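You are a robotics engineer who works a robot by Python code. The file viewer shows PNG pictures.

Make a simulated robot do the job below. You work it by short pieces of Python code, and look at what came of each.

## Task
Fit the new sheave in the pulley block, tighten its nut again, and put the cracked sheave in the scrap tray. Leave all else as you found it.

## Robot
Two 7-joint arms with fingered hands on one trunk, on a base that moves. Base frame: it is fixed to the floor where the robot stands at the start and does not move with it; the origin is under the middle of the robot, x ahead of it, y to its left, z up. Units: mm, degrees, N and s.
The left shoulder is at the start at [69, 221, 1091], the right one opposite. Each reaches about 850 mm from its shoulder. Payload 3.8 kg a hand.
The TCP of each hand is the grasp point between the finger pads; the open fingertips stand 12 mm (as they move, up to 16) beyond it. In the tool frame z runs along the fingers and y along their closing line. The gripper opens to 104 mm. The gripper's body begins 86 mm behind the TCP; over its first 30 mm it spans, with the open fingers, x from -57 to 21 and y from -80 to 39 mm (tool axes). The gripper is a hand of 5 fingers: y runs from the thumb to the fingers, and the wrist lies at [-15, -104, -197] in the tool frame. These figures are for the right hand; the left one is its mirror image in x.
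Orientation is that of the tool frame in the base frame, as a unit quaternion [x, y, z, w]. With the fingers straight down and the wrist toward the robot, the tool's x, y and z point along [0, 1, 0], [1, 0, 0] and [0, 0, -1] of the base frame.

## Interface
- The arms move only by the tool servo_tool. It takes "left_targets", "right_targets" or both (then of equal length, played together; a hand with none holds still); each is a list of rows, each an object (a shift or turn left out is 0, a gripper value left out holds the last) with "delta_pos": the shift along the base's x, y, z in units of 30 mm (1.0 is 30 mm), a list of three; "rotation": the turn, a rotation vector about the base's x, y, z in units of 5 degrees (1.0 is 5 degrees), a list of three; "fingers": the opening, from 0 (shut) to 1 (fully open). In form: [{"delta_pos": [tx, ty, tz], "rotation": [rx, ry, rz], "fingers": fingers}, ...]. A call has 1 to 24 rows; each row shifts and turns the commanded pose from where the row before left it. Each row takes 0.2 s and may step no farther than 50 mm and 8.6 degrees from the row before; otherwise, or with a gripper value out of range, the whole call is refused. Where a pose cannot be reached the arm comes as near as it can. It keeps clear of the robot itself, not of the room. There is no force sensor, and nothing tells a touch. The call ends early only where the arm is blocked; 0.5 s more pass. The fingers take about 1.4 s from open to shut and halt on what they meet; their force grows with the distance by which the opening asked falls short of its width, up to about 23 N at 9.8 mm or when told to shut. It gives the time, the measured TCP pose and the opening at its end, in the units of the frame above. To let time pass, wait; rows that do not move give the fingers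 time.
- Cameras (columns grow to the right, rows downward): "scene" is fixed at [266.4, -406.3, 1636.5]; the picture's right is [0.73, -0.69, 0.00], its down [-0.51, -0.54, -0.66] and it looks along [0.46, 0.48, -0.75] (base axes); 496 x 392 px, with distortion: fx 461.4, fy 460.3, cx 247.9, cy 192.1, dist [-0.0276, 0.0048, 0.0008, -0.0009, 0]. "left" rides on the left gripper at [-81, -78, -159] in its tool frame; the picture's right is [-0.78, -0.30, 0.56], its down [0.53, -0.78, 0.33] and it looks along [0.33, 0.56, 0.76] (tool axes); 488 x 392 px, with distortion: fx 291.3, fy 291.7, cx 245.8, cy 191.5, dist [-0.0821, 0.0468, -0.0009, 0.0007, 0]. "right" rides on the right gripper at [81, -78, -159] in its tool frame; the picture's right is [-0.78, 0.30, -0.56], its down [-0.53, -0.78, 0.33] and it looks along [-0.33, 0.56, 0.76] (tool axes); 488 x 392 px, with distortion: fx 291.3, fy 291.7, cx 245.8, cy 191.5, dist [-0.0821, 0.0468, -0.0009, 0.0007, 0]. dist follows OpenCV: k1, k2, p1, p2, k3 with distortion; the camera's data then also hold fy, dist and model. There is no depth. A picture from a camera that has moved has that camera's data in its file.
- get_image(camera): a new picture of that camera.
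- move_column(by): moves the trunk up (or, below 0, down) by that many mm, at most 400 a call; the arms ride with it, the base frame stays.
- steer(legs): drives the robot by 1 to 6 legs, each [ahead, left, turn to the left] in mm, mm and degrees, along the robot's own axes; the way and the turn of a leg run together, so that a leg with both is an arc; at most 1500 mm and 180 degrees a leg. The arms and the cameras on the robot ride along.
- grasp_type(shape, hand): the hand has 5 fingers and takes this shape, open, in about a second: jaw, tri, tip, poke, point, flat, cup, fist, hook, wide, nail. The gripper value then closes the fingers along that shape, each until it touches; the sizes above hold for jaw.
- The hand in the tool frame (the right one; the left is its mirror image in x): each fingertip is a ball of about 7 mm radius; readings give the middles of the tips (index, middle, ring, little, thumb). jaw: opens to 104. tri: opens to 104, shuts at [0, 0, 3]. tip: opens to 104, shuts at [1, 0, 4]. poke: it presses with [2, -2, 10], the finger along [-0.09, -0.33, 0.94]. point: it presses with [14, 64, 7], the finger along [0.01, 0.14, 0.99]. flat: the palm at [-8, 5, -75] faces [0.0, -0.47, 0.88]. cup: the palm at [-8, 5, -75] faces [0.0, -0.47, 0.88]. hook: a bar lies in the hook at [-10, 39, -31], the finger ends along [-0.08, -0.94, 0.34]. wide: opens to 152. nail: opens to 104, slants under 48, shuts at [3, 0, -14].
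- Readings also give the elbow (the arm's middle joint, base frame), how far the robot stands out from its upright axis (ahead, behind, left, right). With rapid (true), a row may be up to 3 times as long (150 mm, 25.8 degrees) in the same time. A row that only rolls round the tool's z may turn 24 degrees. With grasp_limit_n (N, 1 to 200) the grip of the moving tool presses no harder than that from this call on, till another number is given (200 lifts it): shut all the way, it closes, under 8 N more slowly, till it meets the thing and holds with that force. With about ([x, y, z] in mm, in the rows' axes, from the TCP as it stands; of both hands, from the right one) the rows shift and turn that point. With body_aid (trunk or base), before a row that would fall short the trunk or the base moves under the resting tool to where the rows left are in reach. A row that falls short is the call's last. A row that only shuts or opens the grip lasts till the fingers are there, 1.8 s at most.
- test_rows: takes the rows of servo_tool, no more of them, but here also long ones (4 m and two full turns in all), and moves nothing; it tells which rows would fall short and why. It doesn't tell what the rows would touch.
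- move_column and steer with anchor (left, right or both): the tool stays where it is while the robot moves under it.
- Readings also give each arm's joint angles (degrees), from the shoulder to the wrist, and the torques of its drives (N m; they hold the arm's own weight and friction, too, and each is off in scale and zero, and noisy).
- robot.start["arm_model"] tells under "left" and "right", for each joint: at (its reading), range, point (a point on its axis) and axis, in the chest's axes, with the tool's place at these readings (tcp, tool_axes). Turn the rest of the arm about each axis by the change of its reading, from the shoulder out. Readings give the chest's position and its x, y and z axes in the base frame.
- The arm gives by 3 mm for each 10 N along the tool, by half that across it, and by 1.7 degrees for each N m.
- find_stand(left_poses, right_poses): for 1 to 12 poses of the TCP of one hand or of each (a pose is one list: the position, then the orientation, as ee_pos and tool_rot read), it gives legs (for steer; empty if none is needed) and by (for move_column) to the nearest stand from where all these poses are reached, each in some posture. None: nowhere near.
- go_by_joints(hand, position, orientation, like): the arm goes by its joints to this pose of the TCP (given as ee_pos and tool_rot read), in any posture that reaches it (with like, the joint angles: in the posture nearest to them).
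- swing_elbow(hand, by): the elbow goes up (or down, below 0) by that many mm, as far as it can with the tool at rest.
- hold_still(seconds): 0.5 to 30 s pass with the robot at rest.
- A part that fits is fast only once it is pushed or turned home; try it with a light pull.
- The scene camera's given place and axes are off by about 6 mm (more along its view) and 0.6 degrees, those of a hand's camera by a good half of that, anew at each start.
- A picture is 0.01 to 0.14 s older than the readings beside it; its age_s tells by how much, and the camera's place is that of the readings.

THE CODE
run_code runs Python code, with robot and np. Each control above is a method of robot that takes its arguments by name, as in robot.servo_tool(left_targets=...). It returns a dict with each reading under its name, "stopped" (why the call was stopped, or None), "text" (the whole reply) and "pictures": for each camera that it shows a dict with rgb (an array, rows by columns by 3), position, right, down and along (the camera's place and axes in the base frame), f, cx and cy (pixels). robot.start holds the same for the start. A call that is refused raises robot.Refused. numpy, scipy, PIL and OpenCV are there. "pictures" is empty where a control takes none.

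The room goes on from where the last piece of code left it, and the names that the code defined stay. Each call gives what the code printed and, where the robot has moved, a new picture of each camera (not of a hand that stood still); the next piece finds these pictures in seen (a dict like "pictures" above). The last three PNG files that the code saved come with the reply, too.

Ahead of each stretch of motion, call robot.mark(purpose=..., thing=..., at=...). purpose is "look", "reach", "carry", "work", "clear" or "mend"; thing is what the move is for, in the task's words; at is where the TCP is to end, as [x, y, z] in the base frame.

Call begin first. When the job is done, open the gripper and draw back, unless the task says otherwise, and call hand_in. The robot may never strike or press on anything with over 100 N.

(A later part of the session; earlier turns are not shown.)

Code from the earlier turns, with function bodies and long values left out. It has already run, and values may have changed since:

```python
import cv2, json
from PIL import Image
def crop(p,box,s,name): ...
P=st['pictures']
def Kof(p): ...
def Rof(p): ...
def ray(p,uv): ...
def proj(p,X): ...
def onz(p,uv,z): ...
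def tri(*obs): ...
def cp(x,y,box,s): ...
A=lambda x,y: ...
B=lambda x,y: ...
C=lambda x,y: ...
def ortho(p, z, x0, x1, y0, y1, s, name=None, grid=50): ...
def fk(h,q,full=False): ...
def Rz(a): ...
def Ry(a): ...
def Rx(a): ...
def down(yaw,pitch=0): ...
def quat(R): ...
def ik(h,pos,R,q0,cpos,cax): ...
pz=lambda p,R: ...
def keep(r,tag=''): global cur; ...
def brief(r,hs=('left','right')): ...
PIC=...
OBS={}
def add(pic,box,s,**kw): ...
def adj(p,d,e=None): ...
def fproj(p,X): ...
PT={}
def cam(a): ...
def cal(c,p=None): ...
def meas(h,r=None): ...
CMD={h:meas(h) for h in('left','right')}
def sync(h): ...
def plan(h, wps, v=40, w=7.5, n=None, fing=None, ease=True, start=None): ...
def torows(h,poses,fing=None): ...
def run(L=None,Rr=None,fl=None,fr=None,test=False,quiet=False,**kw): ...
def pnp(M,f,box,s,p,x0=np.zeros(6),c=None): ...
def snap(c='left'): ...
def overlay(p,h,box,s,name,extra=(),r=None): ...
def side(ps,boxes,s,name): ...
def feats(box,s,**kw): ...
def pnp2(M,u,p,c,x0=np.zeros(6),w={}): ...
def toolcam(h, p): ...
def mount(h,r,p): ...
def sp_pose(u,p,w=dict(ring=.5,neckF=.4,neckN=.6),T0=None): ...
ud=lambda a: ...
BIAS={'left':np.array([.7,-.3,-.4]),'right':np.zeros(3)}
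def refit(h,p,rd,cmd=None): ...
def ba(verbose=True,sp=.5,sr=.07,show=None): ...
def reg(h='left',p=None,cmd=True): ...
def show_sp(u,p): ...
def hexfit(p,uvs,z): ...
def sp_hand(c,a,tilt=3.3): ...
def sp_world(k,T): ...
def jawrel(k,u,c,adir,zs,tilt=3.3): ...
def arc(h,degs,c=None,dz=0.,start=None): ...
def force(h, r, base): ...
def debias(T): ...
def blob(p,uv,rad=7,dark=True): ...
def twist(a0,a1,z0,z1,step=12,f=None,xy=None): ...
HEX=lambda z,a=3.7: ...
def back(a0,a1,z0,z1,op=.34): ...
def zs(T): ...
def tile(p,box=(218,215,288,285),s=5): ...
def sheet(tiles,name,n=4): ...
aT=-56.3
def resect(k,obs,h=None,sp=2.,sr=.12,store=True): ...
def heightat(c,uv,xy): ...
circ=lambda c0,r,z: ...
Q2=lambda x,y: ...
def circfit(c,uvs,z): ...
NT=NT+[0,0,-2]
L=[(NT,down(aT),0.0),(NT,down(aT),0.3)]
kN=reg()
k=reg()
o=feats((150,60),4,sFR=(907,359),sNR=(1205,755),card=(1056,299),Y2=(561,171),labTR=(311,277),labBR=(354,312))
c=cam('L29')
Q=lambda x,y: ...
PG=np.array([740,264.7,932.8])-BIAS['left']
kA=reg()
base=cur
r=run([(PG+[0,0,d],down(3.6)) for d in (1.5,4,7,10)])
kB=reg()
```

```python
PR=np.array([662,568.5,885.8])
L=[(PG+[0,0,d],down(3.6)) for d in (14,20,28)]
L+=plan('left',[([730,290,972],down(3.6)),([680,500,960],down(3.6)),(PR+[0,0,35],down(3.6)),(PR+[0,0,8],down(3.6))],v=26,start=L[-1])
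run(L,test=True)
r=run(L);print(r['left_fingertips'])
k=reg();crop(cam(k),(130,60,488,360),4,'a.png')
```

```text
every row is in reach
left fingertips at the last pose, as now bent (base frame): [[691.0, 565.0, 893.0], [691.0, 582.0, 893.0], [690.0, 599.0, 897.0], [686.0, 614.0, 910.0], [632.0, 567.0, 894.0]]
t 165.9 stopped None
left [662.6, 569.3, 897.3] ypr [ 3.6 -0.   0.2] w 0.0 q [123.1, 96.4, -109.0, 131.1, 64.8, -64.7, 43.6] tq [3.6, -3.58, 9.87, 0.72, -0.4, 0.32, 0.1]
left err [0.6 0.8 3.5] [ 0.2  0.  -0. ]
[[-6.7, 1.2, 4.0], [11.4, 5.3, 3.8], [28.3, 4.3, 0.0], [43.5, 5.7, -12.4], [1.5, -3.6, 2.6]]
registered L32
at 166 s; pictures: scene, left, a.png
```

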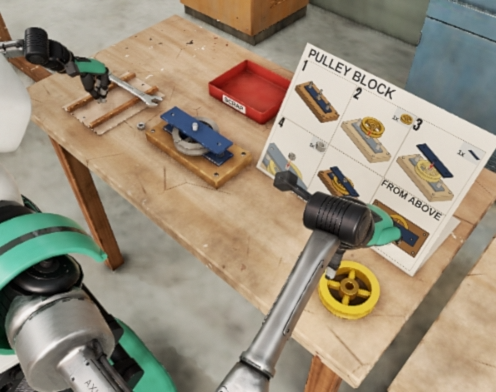

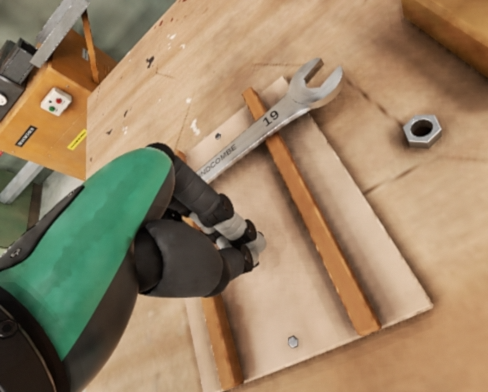

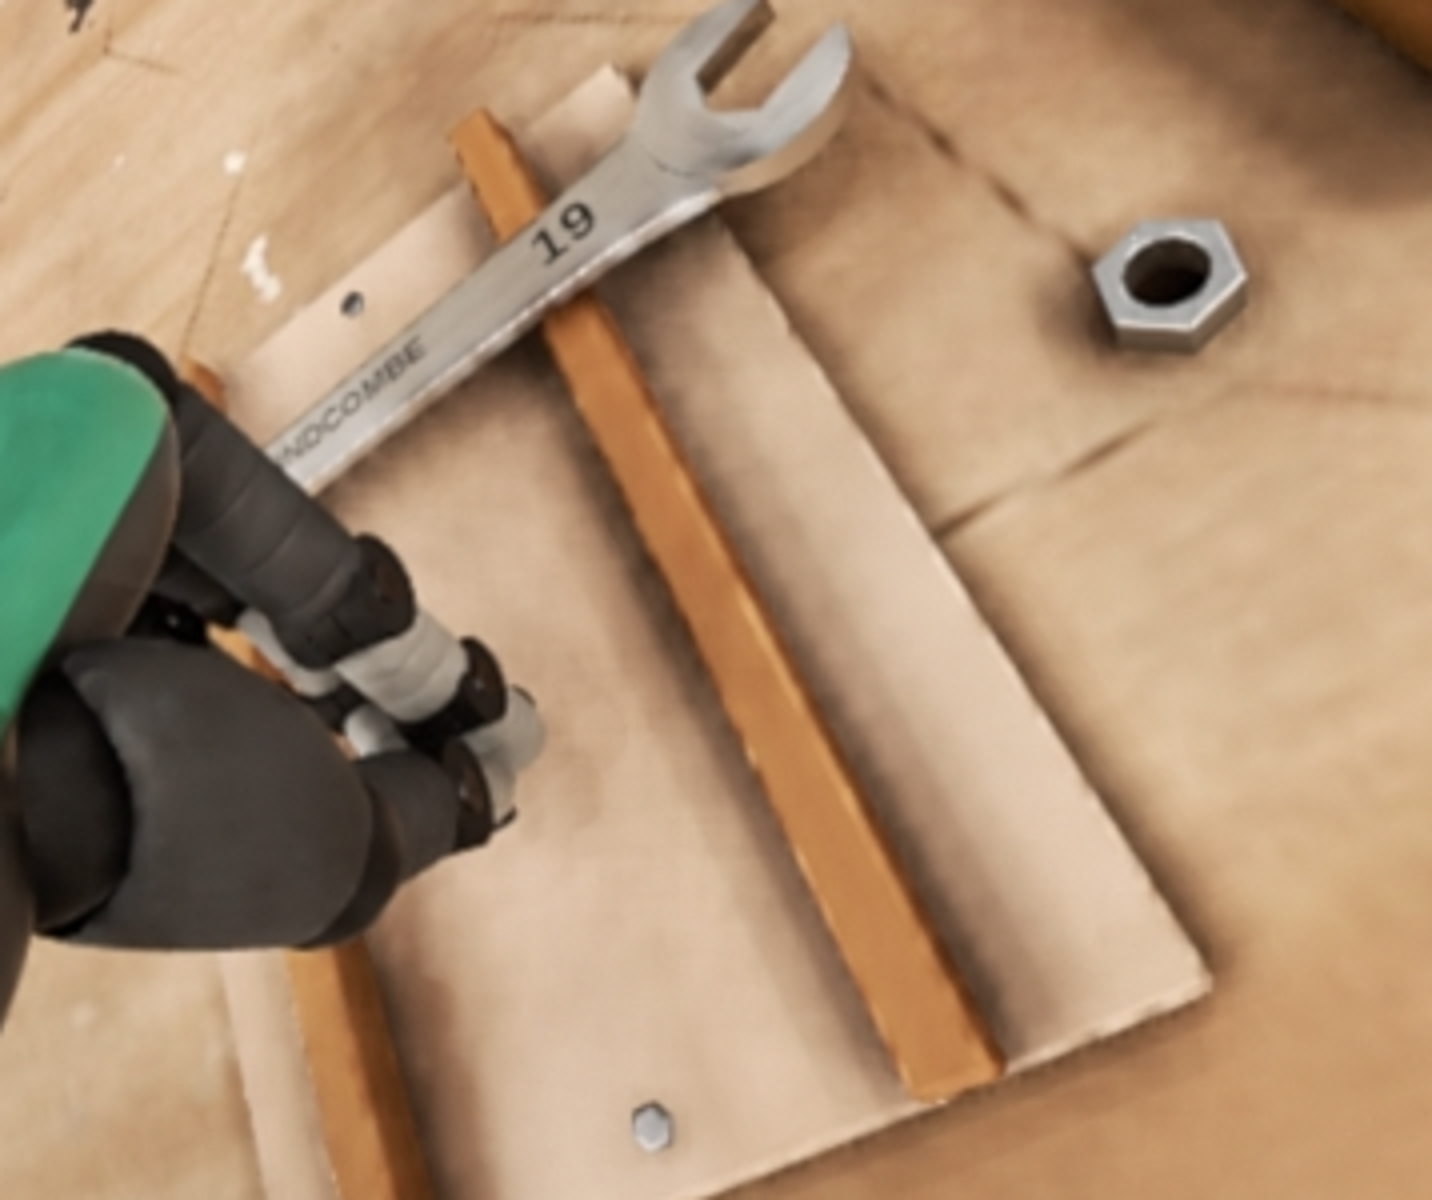

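```python
S32=seen['scene']
side([P['scene'],S32],[(140,95,250,190)]*2,6,'a.png')
Q=lambda x,y:cp(x,y,(150,60),4)
oA=feats((150,60),4,sFR=(882,308),sNR=(1208,733),card=(1040,248),Y2=(521,127),labTR=(254,240),labBR=(304,278));resect('L30',oA)
oB=feats((150,60),4,sFR=(889,326),sNR=(1208,742),card=(1043,266),Y2=(534,144),labTR=(273,253),labBR=(320,291));resect('L31',oB)
side([PIC['L30'][1],PIC['L31'][1]],[(140,230,300,350)]*2,5,'b.png')
side([PIC['L30'][1],PIC['L31'][1]],[(235,265,295,325)]*2,12,'c.png')
```

```text
L30 tcp [740.5 265.2 932. ] minus cmd [  78.5 -303.3   38.2] sd [0.4 0.5 0.7] res [ 0.2  0.2 -0.3  0.1  0.2 -0.7 -0.6  0.6  0.2 -0.2  0.2 -0.1]
L31 tcp [740.2 265.1 940. ] minus cmd [  78.2 -303.4   46.2] sd [0.4 0.5 0.7] res [ 0.7  0.4 -0.6 -0.   0.5 -0.4 -0.7  0.3 -0.1 -0.   0.2 -0.2]
at 166 s; pictures: a.png, b.png, c.png
```

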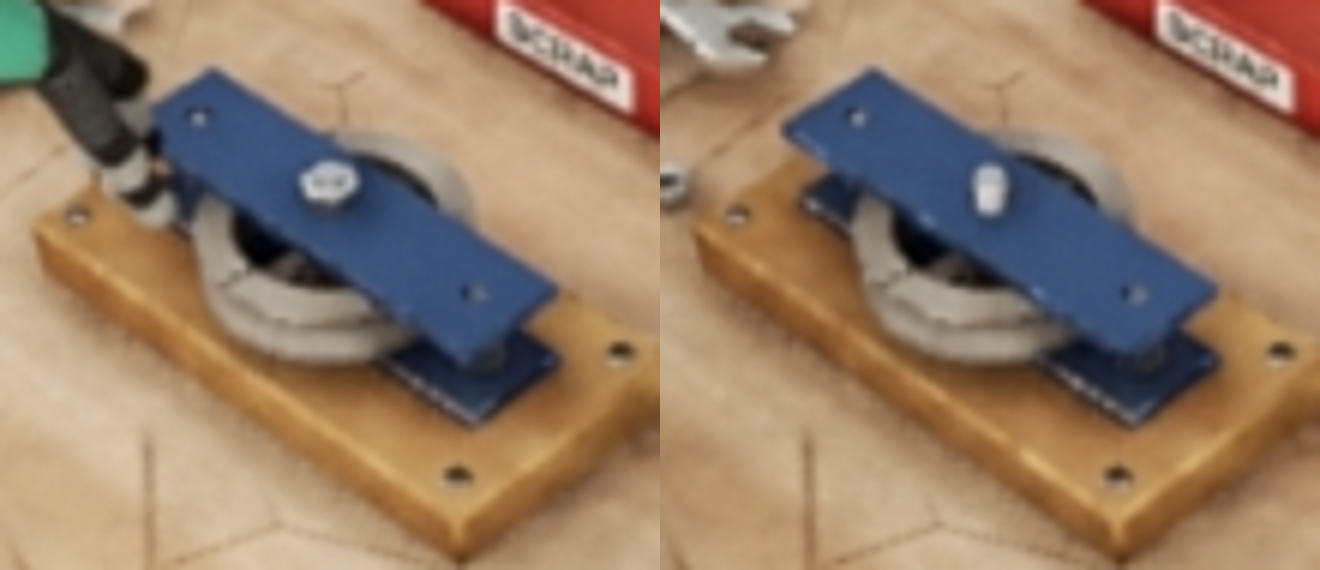

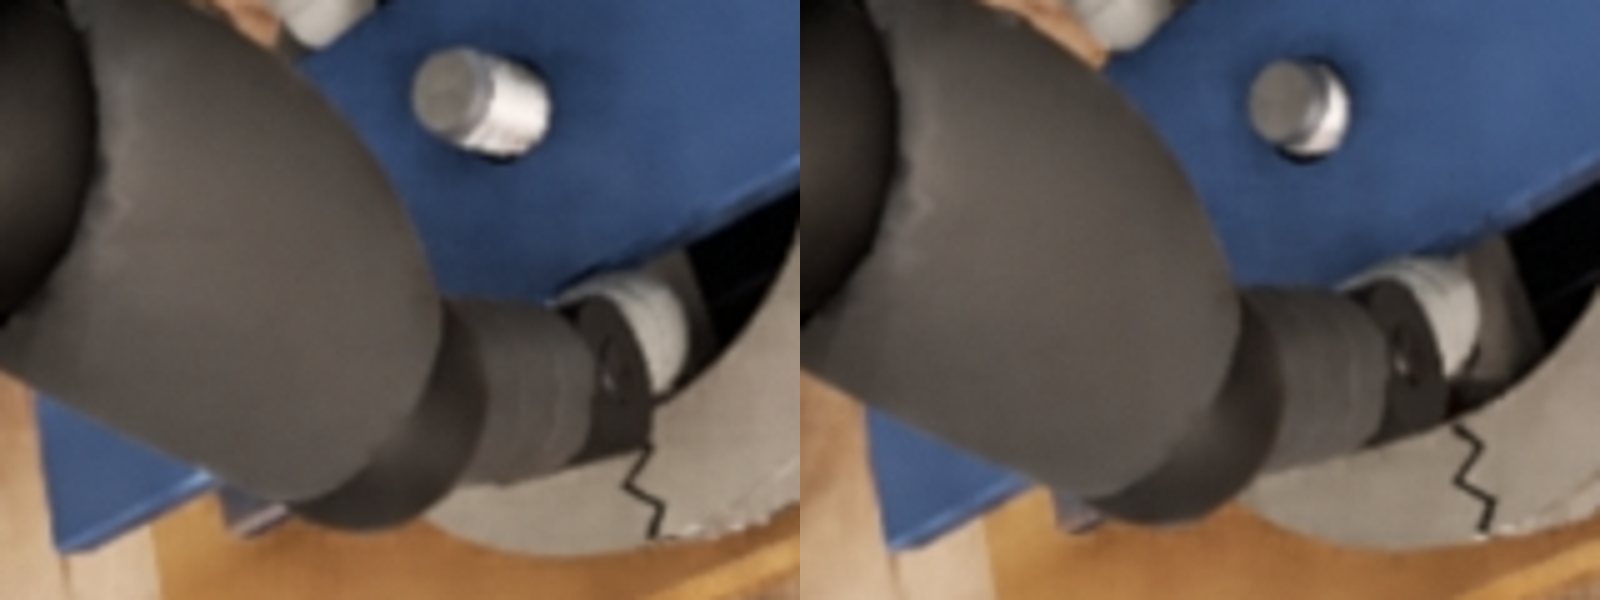

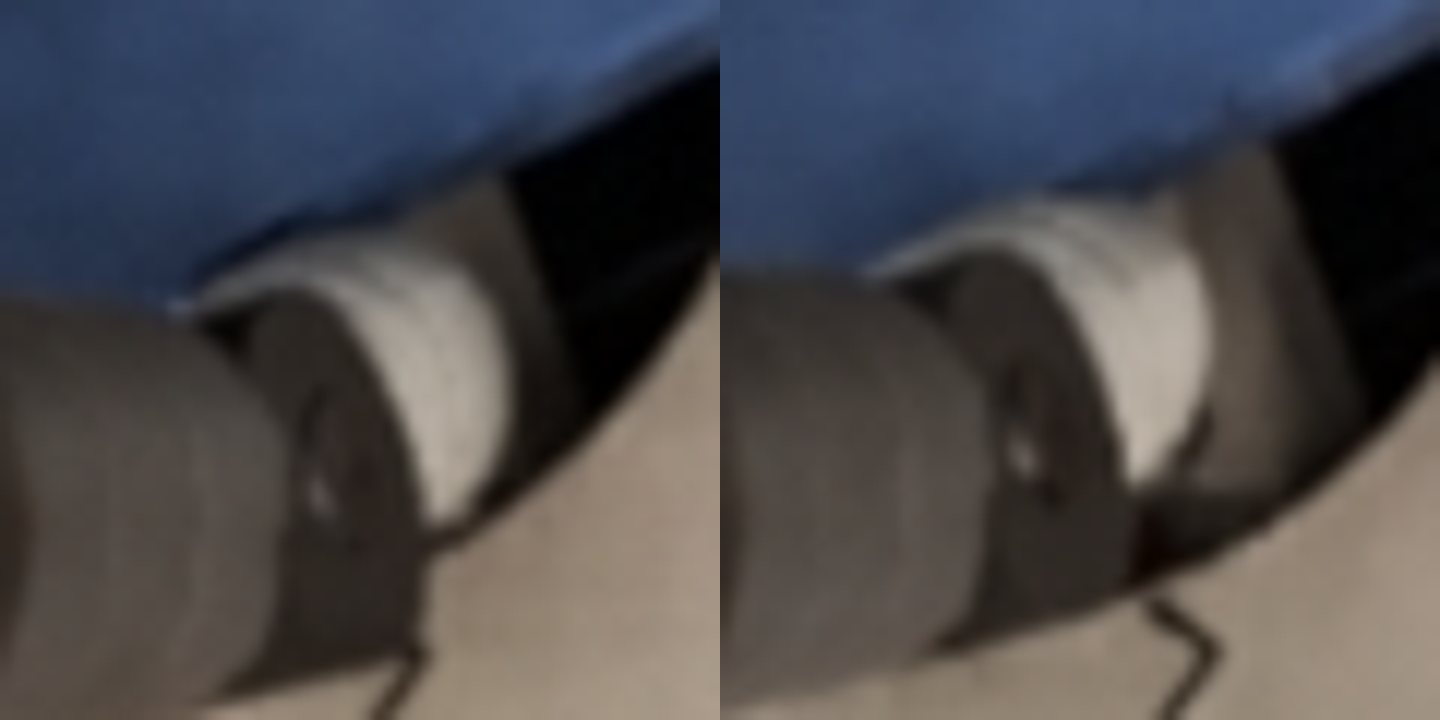

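```python
uA=feats((150,60),4,FR=(820,319),NR=(1014,578),hole=(786,515));uB=feats((150,60),4,FR=(809,305),NR=(1003,572),hole=(774,506))
uA.update(feats((140,230),5,NL=(57,548),cen=(508,110)));uB.update(feats((140,230),5,NL=(888-800,545),cen=(1305-800,110)))
MP={k:onz(cam('L30'),v,932.2) for k,v in uA.items()};print(MP)
print(pnp2(MP,uB,cam('L31'),np.array([740,268.5,932.2]),w=dict(cen=.5)))
side([PIC['L30'][1],PIC['L31'][1]],[(335,125,415,225)]*2,8,'a.png')
side([PIC['L30'][1],PIC['L31'][1]],[(190,185,270,270)]*2,8,'b.png')
```

```text
{'FR': array([769.7, 172.7, 932.2]), 'NR': array([721.2, 169.1, 932.2]), 'hole': array([744.1, 190.5, 932.2]), 'NL': array([709.7, 363.3, 932.2]), 'cen': array([739.6, 268.5, 932.2])}
(array([-0.5,  0.4,  8. , -3.8,  0.5, -0.4]), {'FR': [-0.2, -0.0], 'NR': [0.3, -0.4], 'hole': [-0.1, 0.7], 'NL': [-0.1, -0.2], 'cen': [0.1, 0.3]})
at 166 s; pictures: a.png, b.png
```

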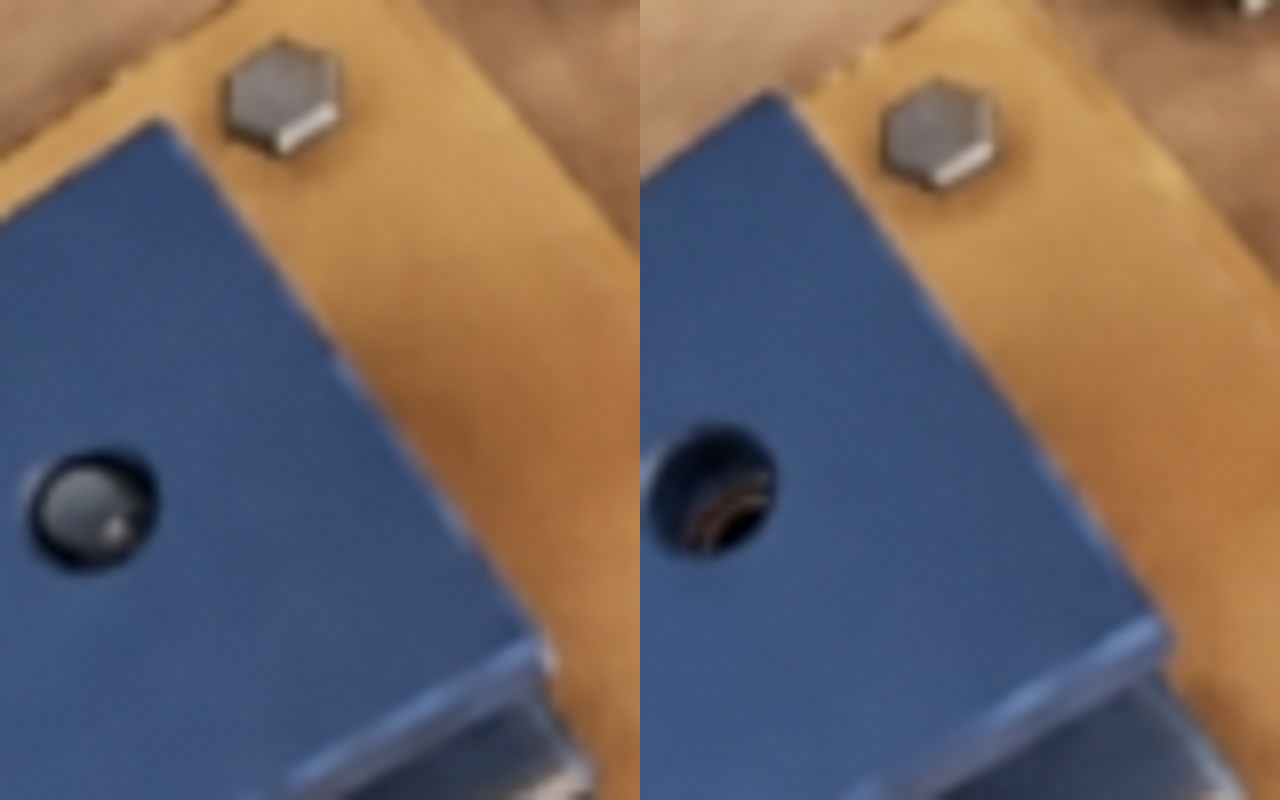

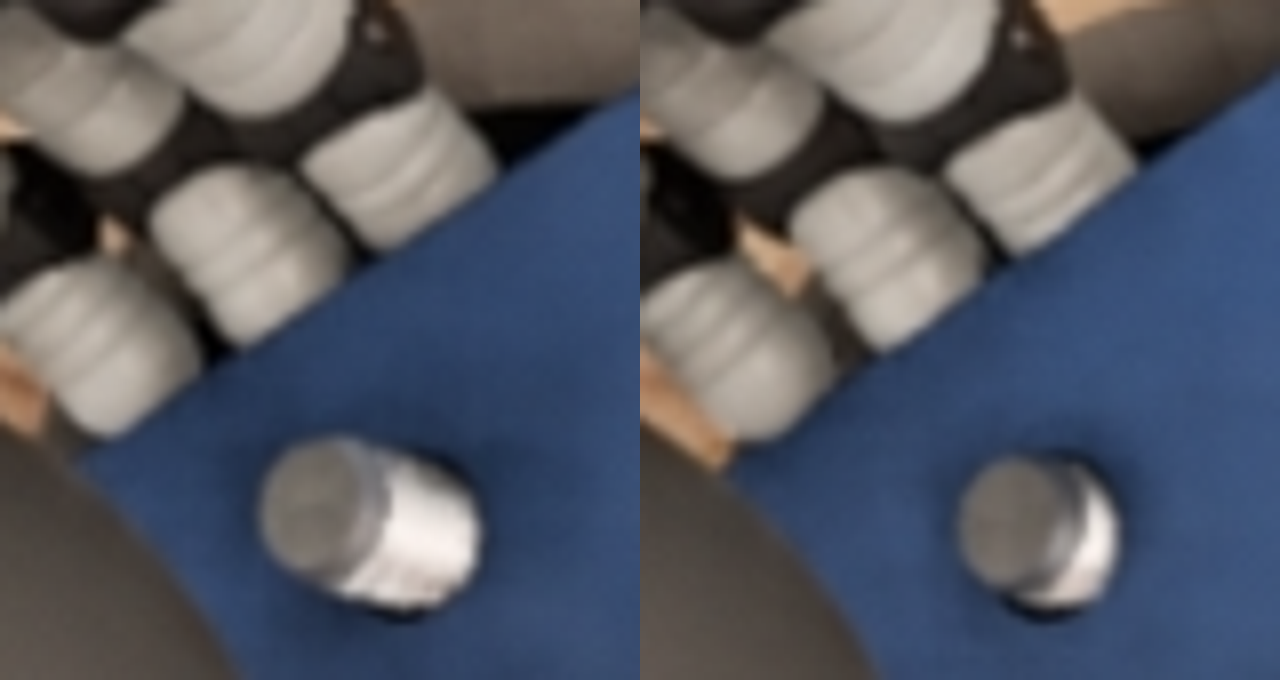

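```python
a=ortho(cam('R21'),884,630,760,-290,-160,5.4,None,grid=10);b=ortho(cam('S'),884,630,760,-290,-160,5.4,None,grid=10)
Image.fromarray(np.hstack([a,b])).save('a.png')
a=ortho(cam('L17'),923,675,805,205,335,5.4,None,grid=10);b=ortho(cam('L20'),923,675,805,205,335,5.4,None,grid=10)
Image.fromarray(np.hstack([a,b])).save('b.png')
a=ortho(cam('L15'),923,675,805,205,335,5.4,None,grid=10);b=ortho(cam('L29'),923,675,805,205,335,5.4,None,grid=10)
Image.fromarray(np.hstack([a,b])).save('c.png')
```

```text
at 166 s; pictures: a.png, b.png, c.png
```

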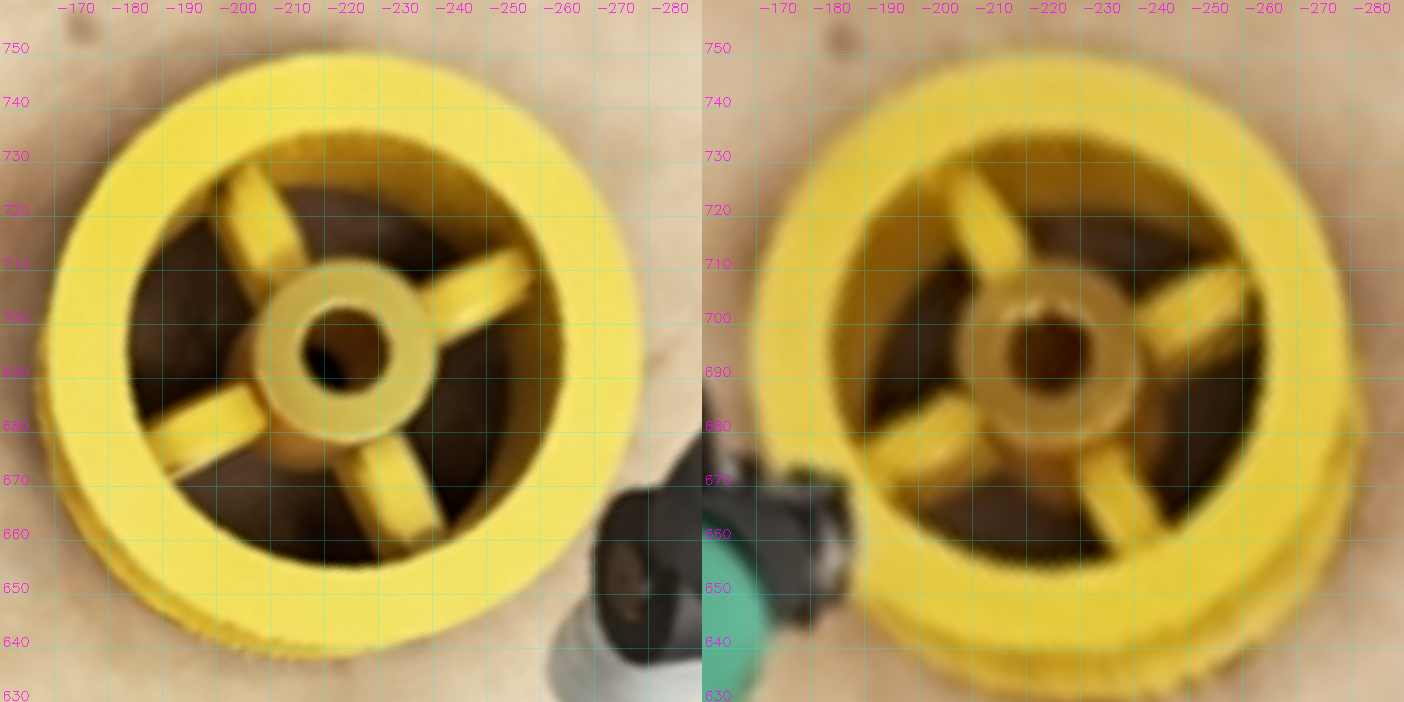

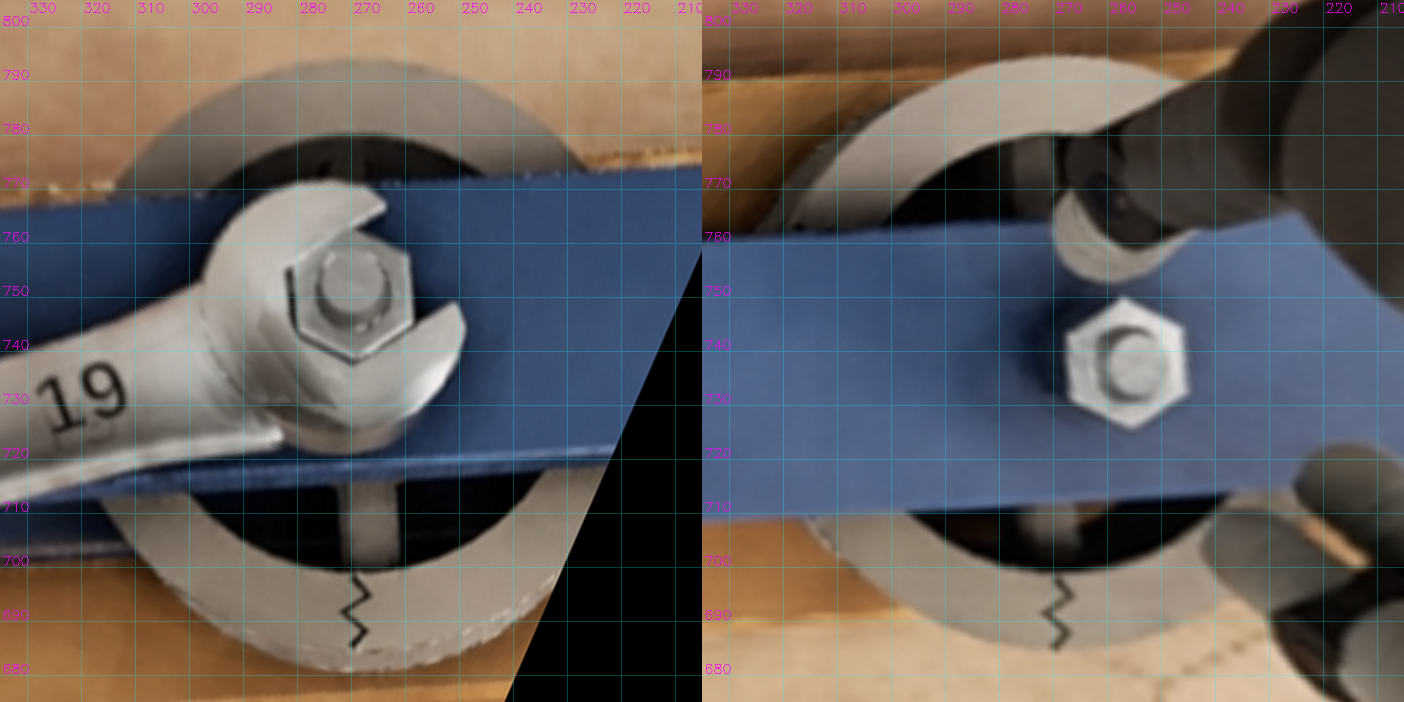

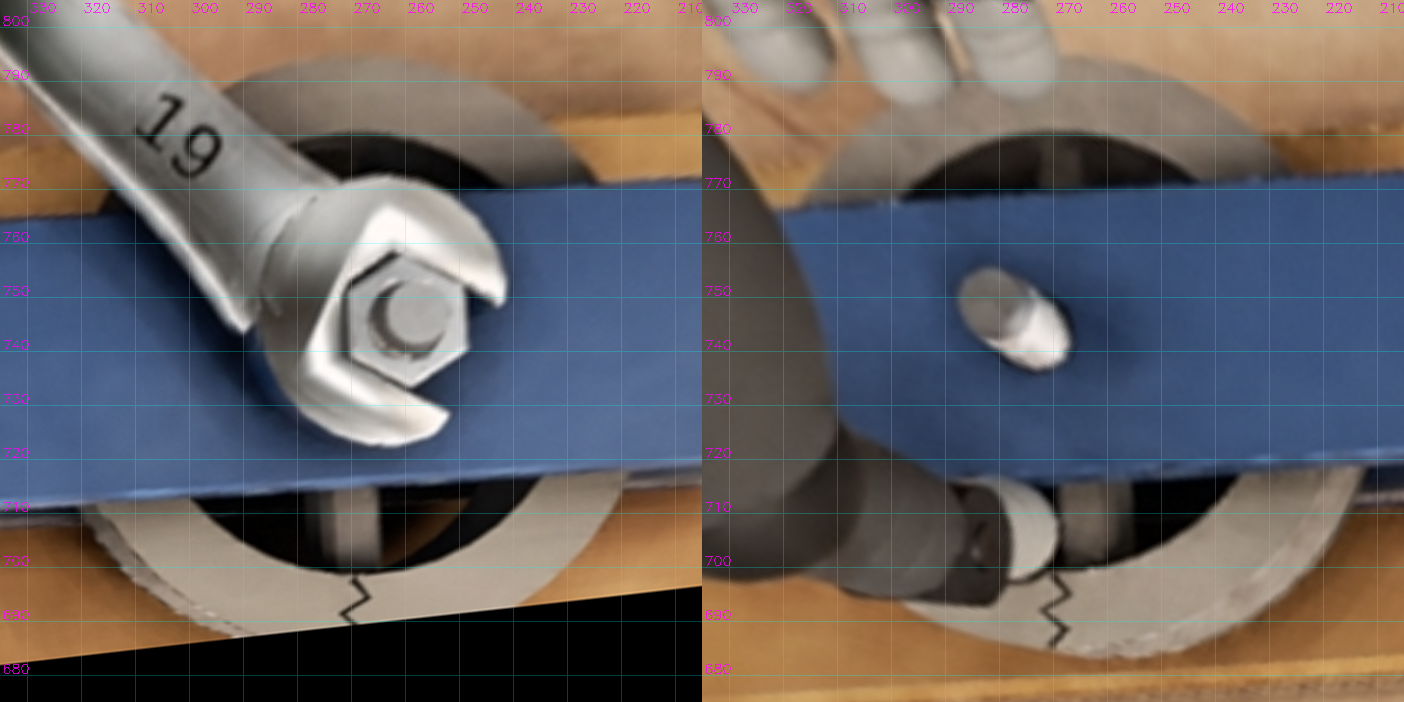

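```python
robot.mark(purpose='mend',thing='top plate',at=[740,268.6,932.5])
r=run(plan('left',[([664,562,920],down(3.6)),([680,500,965],down(3.6))],v=35),fl=0.58,quiet=True)
r=keep(robot.grasp_type(shape='tri',hand='left'))
PG=np.array([740,268.5,932.6])-BIAS['left']
r=run(plan('left',[([730,310,972],down(3.6,1.5)),(PG+[0,0,16],down(3.6,1.5))],v=38),fl=0.56);print(r['left_fingertips'])
k=reg()
REF={}
def autofind(k,names,ref,half=9,search=7):
    # find the known points of picture ref in picture k by warping the patch over the horizontal plane
    c=cam(k);cr=cam(ref);out={}
    g=lambda p:cv2.cvtColor(p['rgb'],cv2.COLOR_RGB2GRAY).astype('f4')
    G,Gr=g(c),g(cr);S=4
    for n in names:
        X=PT[n];u0=fproj(c,X)[0]
        if not(8<u0[0]<480 and 8<u0[1]<384):continue
        ur=np.array(OBS[n][ref]) if ref in OBS.get(n,{}) else fproj(cr,X)[0]
        src=np.float32([u0+d for d in([-8,-8],[8,-8],[8,8],[-8,8])])
        dst=np.float32([fproj(cr,onz(c,u,X[2]))[0] for u in src]);dst+=np.float32(ur-fproj(cr,X)[0])
        H=cv2.getPerspectiveTransform(src,dst)
        def grid(hh):
            a=np.arange(-hh*S,hh*S+1)/S;xx,yy=np.meshgrid(a+u0[0],a+u0[1]);return xx.astype('f4'),yy.astype('f4')
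        xx,yy=grid(half);w=cv2.perspectiveTransform(np.stack([xx,yy],-1).reshape(-1,1,2),H).reshape(*xx.shape,2)
        T=cv2.remap(Gr,w[...,0],w[...,1],cv2.INTER_CUBIC,borderMode=cv2.BORDER_REPLICATE)
        xx,yy=grid(half+search);I=cv2.remap(G,xx,yy,cv2.INTER_CUBIC,borderMode=cv2.BORDER_REPLICATE)
        m=cv2.matchTemplate(I,T,cv2.TM_CCOEFF_NORMED);j=np.unravel_index(m.argmax(),m.shape)
        if m.max()>.6:out[n]=u0+(np.array([j[1],j[0]])-search*S)/S
        print(n,round(float(m.max()),2),end='; ')
    return out
for n,v in o.items():OBS[n]['L29']=v
t=resect(k,autofind(k,['sFR','sNR','sNL','Y2','labTR','labBR','card'],'L29',half=7))
ortho(cam(k),932.2,690,800,150,330,7,'a.png',grid=10);
```

```text
t 170.5 stopped None
left [738.5, 266.7, 948.2] ypr [ 3.7 -1.5  0.1] w 58.0 q [120.8, 33.4, -101.1, 111.5, 65.8, -78.9, 85.4] tq [8.89, -0.58, 10.41, -0.23, -0.71, 0.0, 0.12]
left err [-1.2 -1.2  2.6] [0.1 0.  0.1]
[[-9.0, 36.5, 3.8], [9.2, 35.4, 3.4], [25.1, -8.0, -54.7], [36.0, -8.1, -61.2], [0.0, -36.5, 2.4]]
registered L33
sFR 0.83; sNR 0.72; sNL 0.98; Y2 0.99; labTR 0.99; labBR 1.0; card 0.99; L33 tcp [738.9 267.2 947.6] minus cmd [-0.8 -0.7  2. ] sd [0.4 0.5 0.5] res [ 1.2  0.3 -0.4 -0.2 -0.1  0.3 -0.3  0.4  0.1 -0.3  0.2 -0.2 -0.2 -0.2]
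at 171 s; pictures: scene, left, a.png
```

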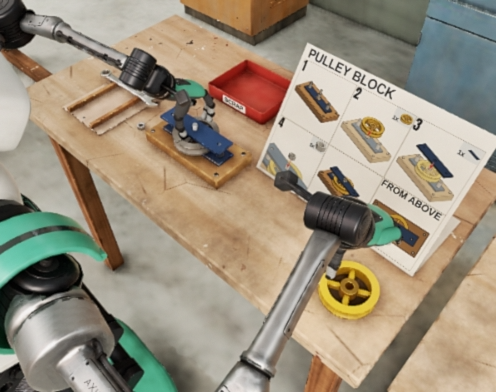

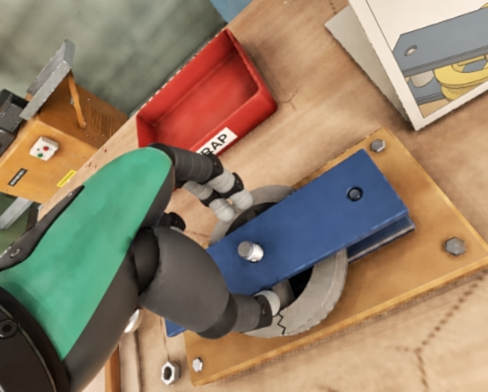

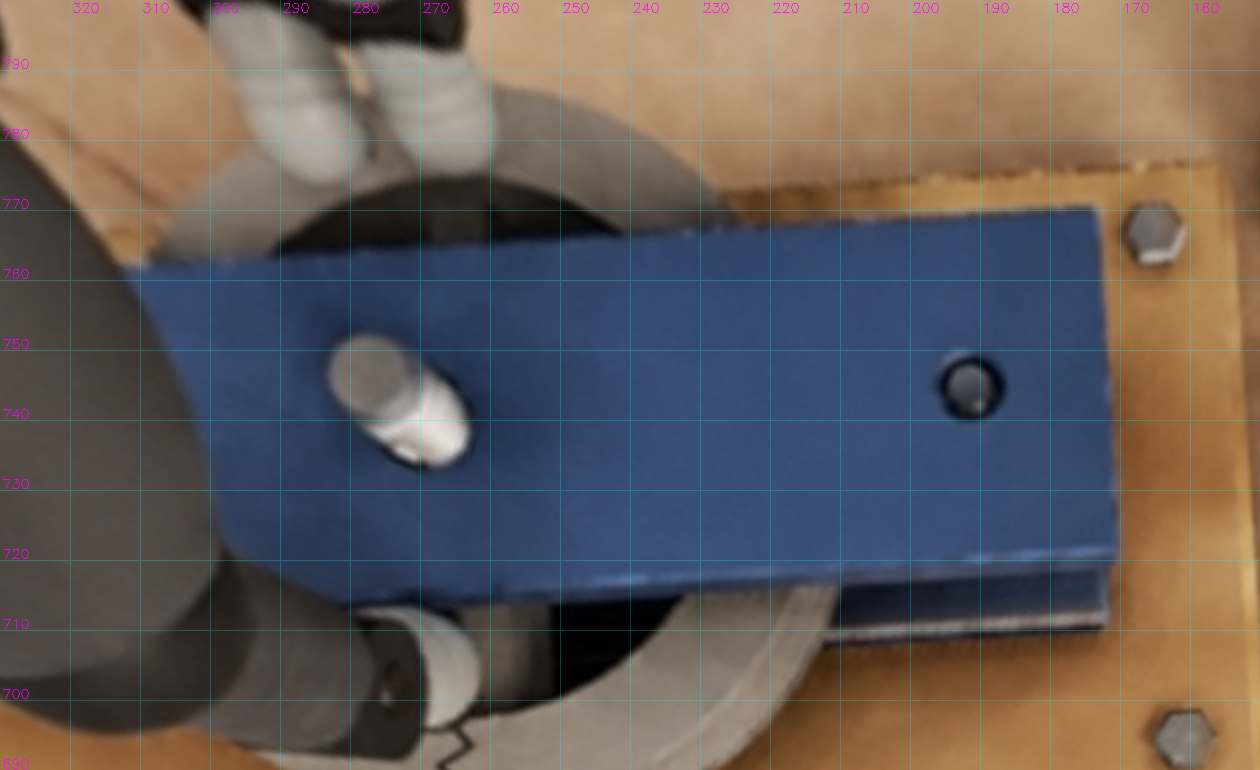

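```python
PG=CMD['left'][0]+[.9,1.9,-15.2];RG=down(3.6,1.5)
r=run(plan('left',[(PG,RG)],n=3,ease=False),fl=0.535,quiet=True);print(r['left_ee_pos'],r['left_fingertips'])
r=run([CMD['left']]*3,fl=0.0,grasp_limit_n=20);print(r['left_fingertips'])
kA=reg();base=cur
robot.mark(purpose='carry',thing='top plate',at=[662,572,886])
r=run([(PG+[0,0,d],RG) for d in (1.5,3.5,6,8.5,11)]);print(r['left_fingertips'],force('left',r,base))
kB=reg();crop(cam(kA),(150,60,488,350),4,'a.png');crop(cam(kB),(150,60,488,350),4,'b.png')
```

```text
[740.8, 271.8, 932.8] [[-8.4, 34.3, 4.3], [9.0, 35.1, 4.8], [24.7, -7.3, -56.6], [37.3, -7.9, -61.6], [0.0, -35.2, 2.7]]
t 173.0 stopped None
left [740.3, 271.5, 932.8] ypr [ 3.7 -1.5  0.1] w 41.6 q [119.3, 33.9, -102.0, 111.9, 63.9, -77.9, 86.1] tq [9.98, -0.18, 11.13, -1.22, -0.85, -0.14, 0.15]
left err [-0.3  1.7  2.4] [0.1 0.  0.1]
[[-8.5, 28.9, 2.7], [8.8, 29.6, 4.4], [24.9, -7.0, -62.6], [37.2, -7.0, -68.7], [-0.4, -30.7, 2.6]]
registered L34
t 174.5 stopped None
left [741.4, 271.2, 945.1] ypr [ 3.8 -1.7  0. ] w 40.6 q [120.0, 34.0, -100.9, 111.7, 65.0, -78.8, 85.2] tq [11.53, -1.01, 12.99, -0.76, -0.99, 0.06, 0.0]
left err [0.8 1.4 3.7] [ 0.  -0.2  0.2]
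[[-8.5, 28.9, 2.7], [8.8, 29.6, 4.4], [24.7, -4.7, -66.1], [37.0, -4.8, -71.1], [-0.4, -30.7, 2.6]] [-1.7 -0.7  4.3]
registered L35
at 174 s; pictures: scene, left, a.png, b.png
```

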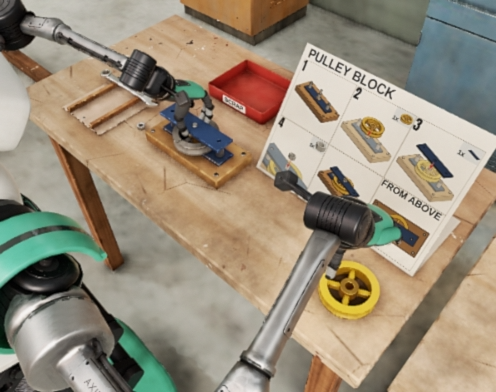

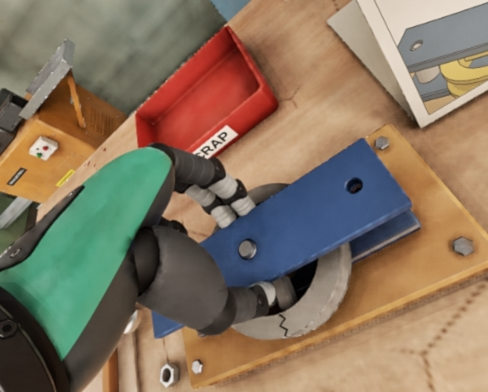

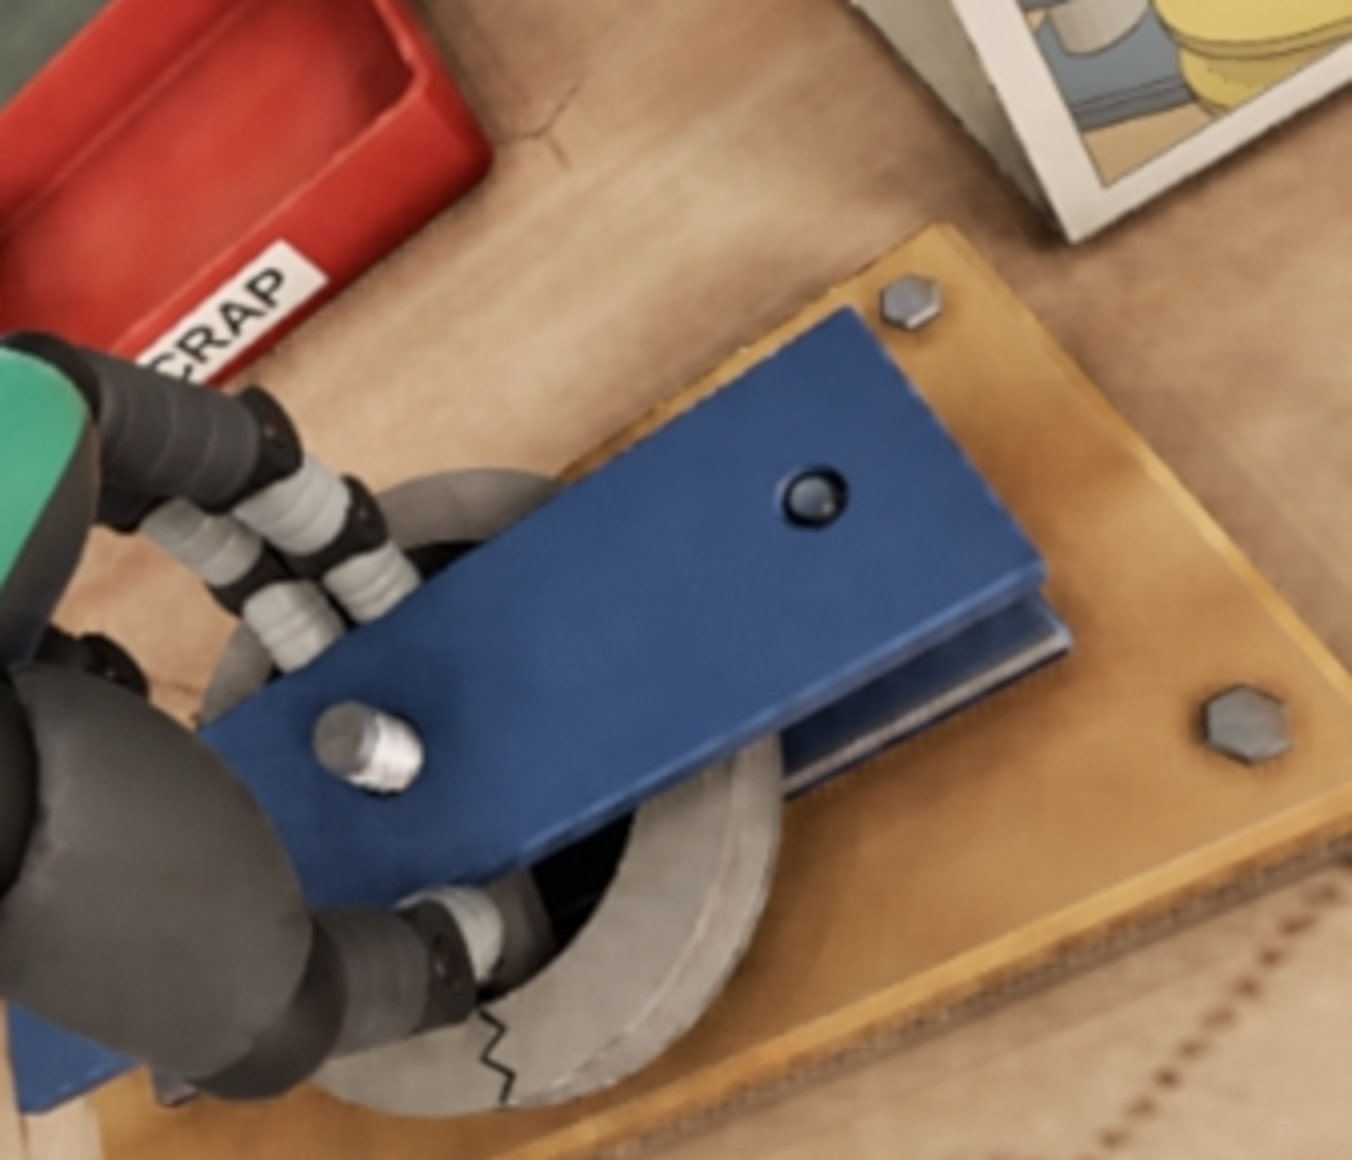

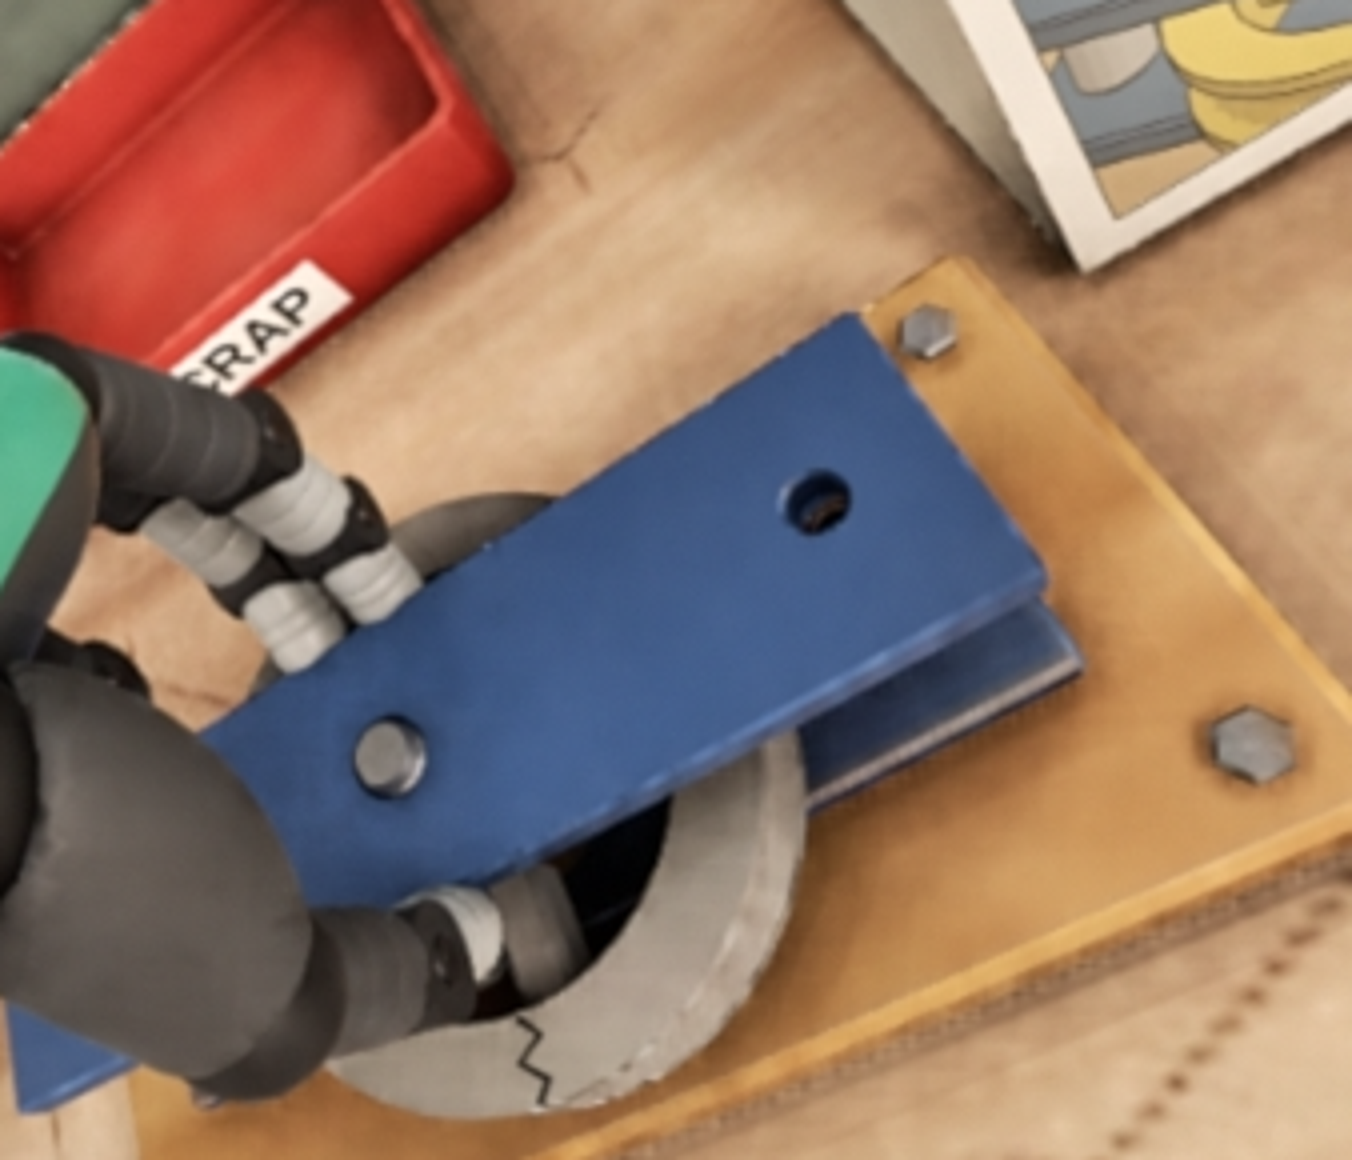

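```python
r=run([(PG+[0,0,d],RG) for d in (14,17,21,27)],quiet=True);print(r['left_width'],r['left_fingertips'])
if r['left_width']>36:
    PR=np.array([662,573,885.4])-[.3,.6,2.7]
    L=plan('left',[([728,295,965],RG),([680,500,955],RG),(PR+[0,0,32],RG),(PR+[0,0,6],RG)],v=22)
    r=run(L);print(r['left_fingertips'])
k=reg();crop(cam(k),(130,60,488,360),4,'a.png')
```

```text
40.6 [[-8.5, 28.9, 2.7], [8.8, 29.6, 4.4], [24.7, -4.7, -66.1], [37.0, -4.8, -71.1], [-0.4, -30.7, 2.6]]
t 179.6 stopped None
left [662.2, 574.8, 891.4] ypr [ 3.6 -1.5  0.2] w 40.6 q [113.8, 97.7, -102.5, 131.6, 62.4, -61.1, 44.4] tq [5.29, -2.56, 13.16, 0.75, -0.66, 0.75, 0.14]
left err [0.5 2.4 2.7] [ 0.2 -0.   0.1]
[[-7.2, 28.9, 3.8], [8.8, 29.6, 4.4], [24.7, -4.7, -66.1], [37.0, -4.8, -71.1], [-0.4, -30.7, 2.6]]
registered L36
at 180 s; pictures: scene, left, a.png
```

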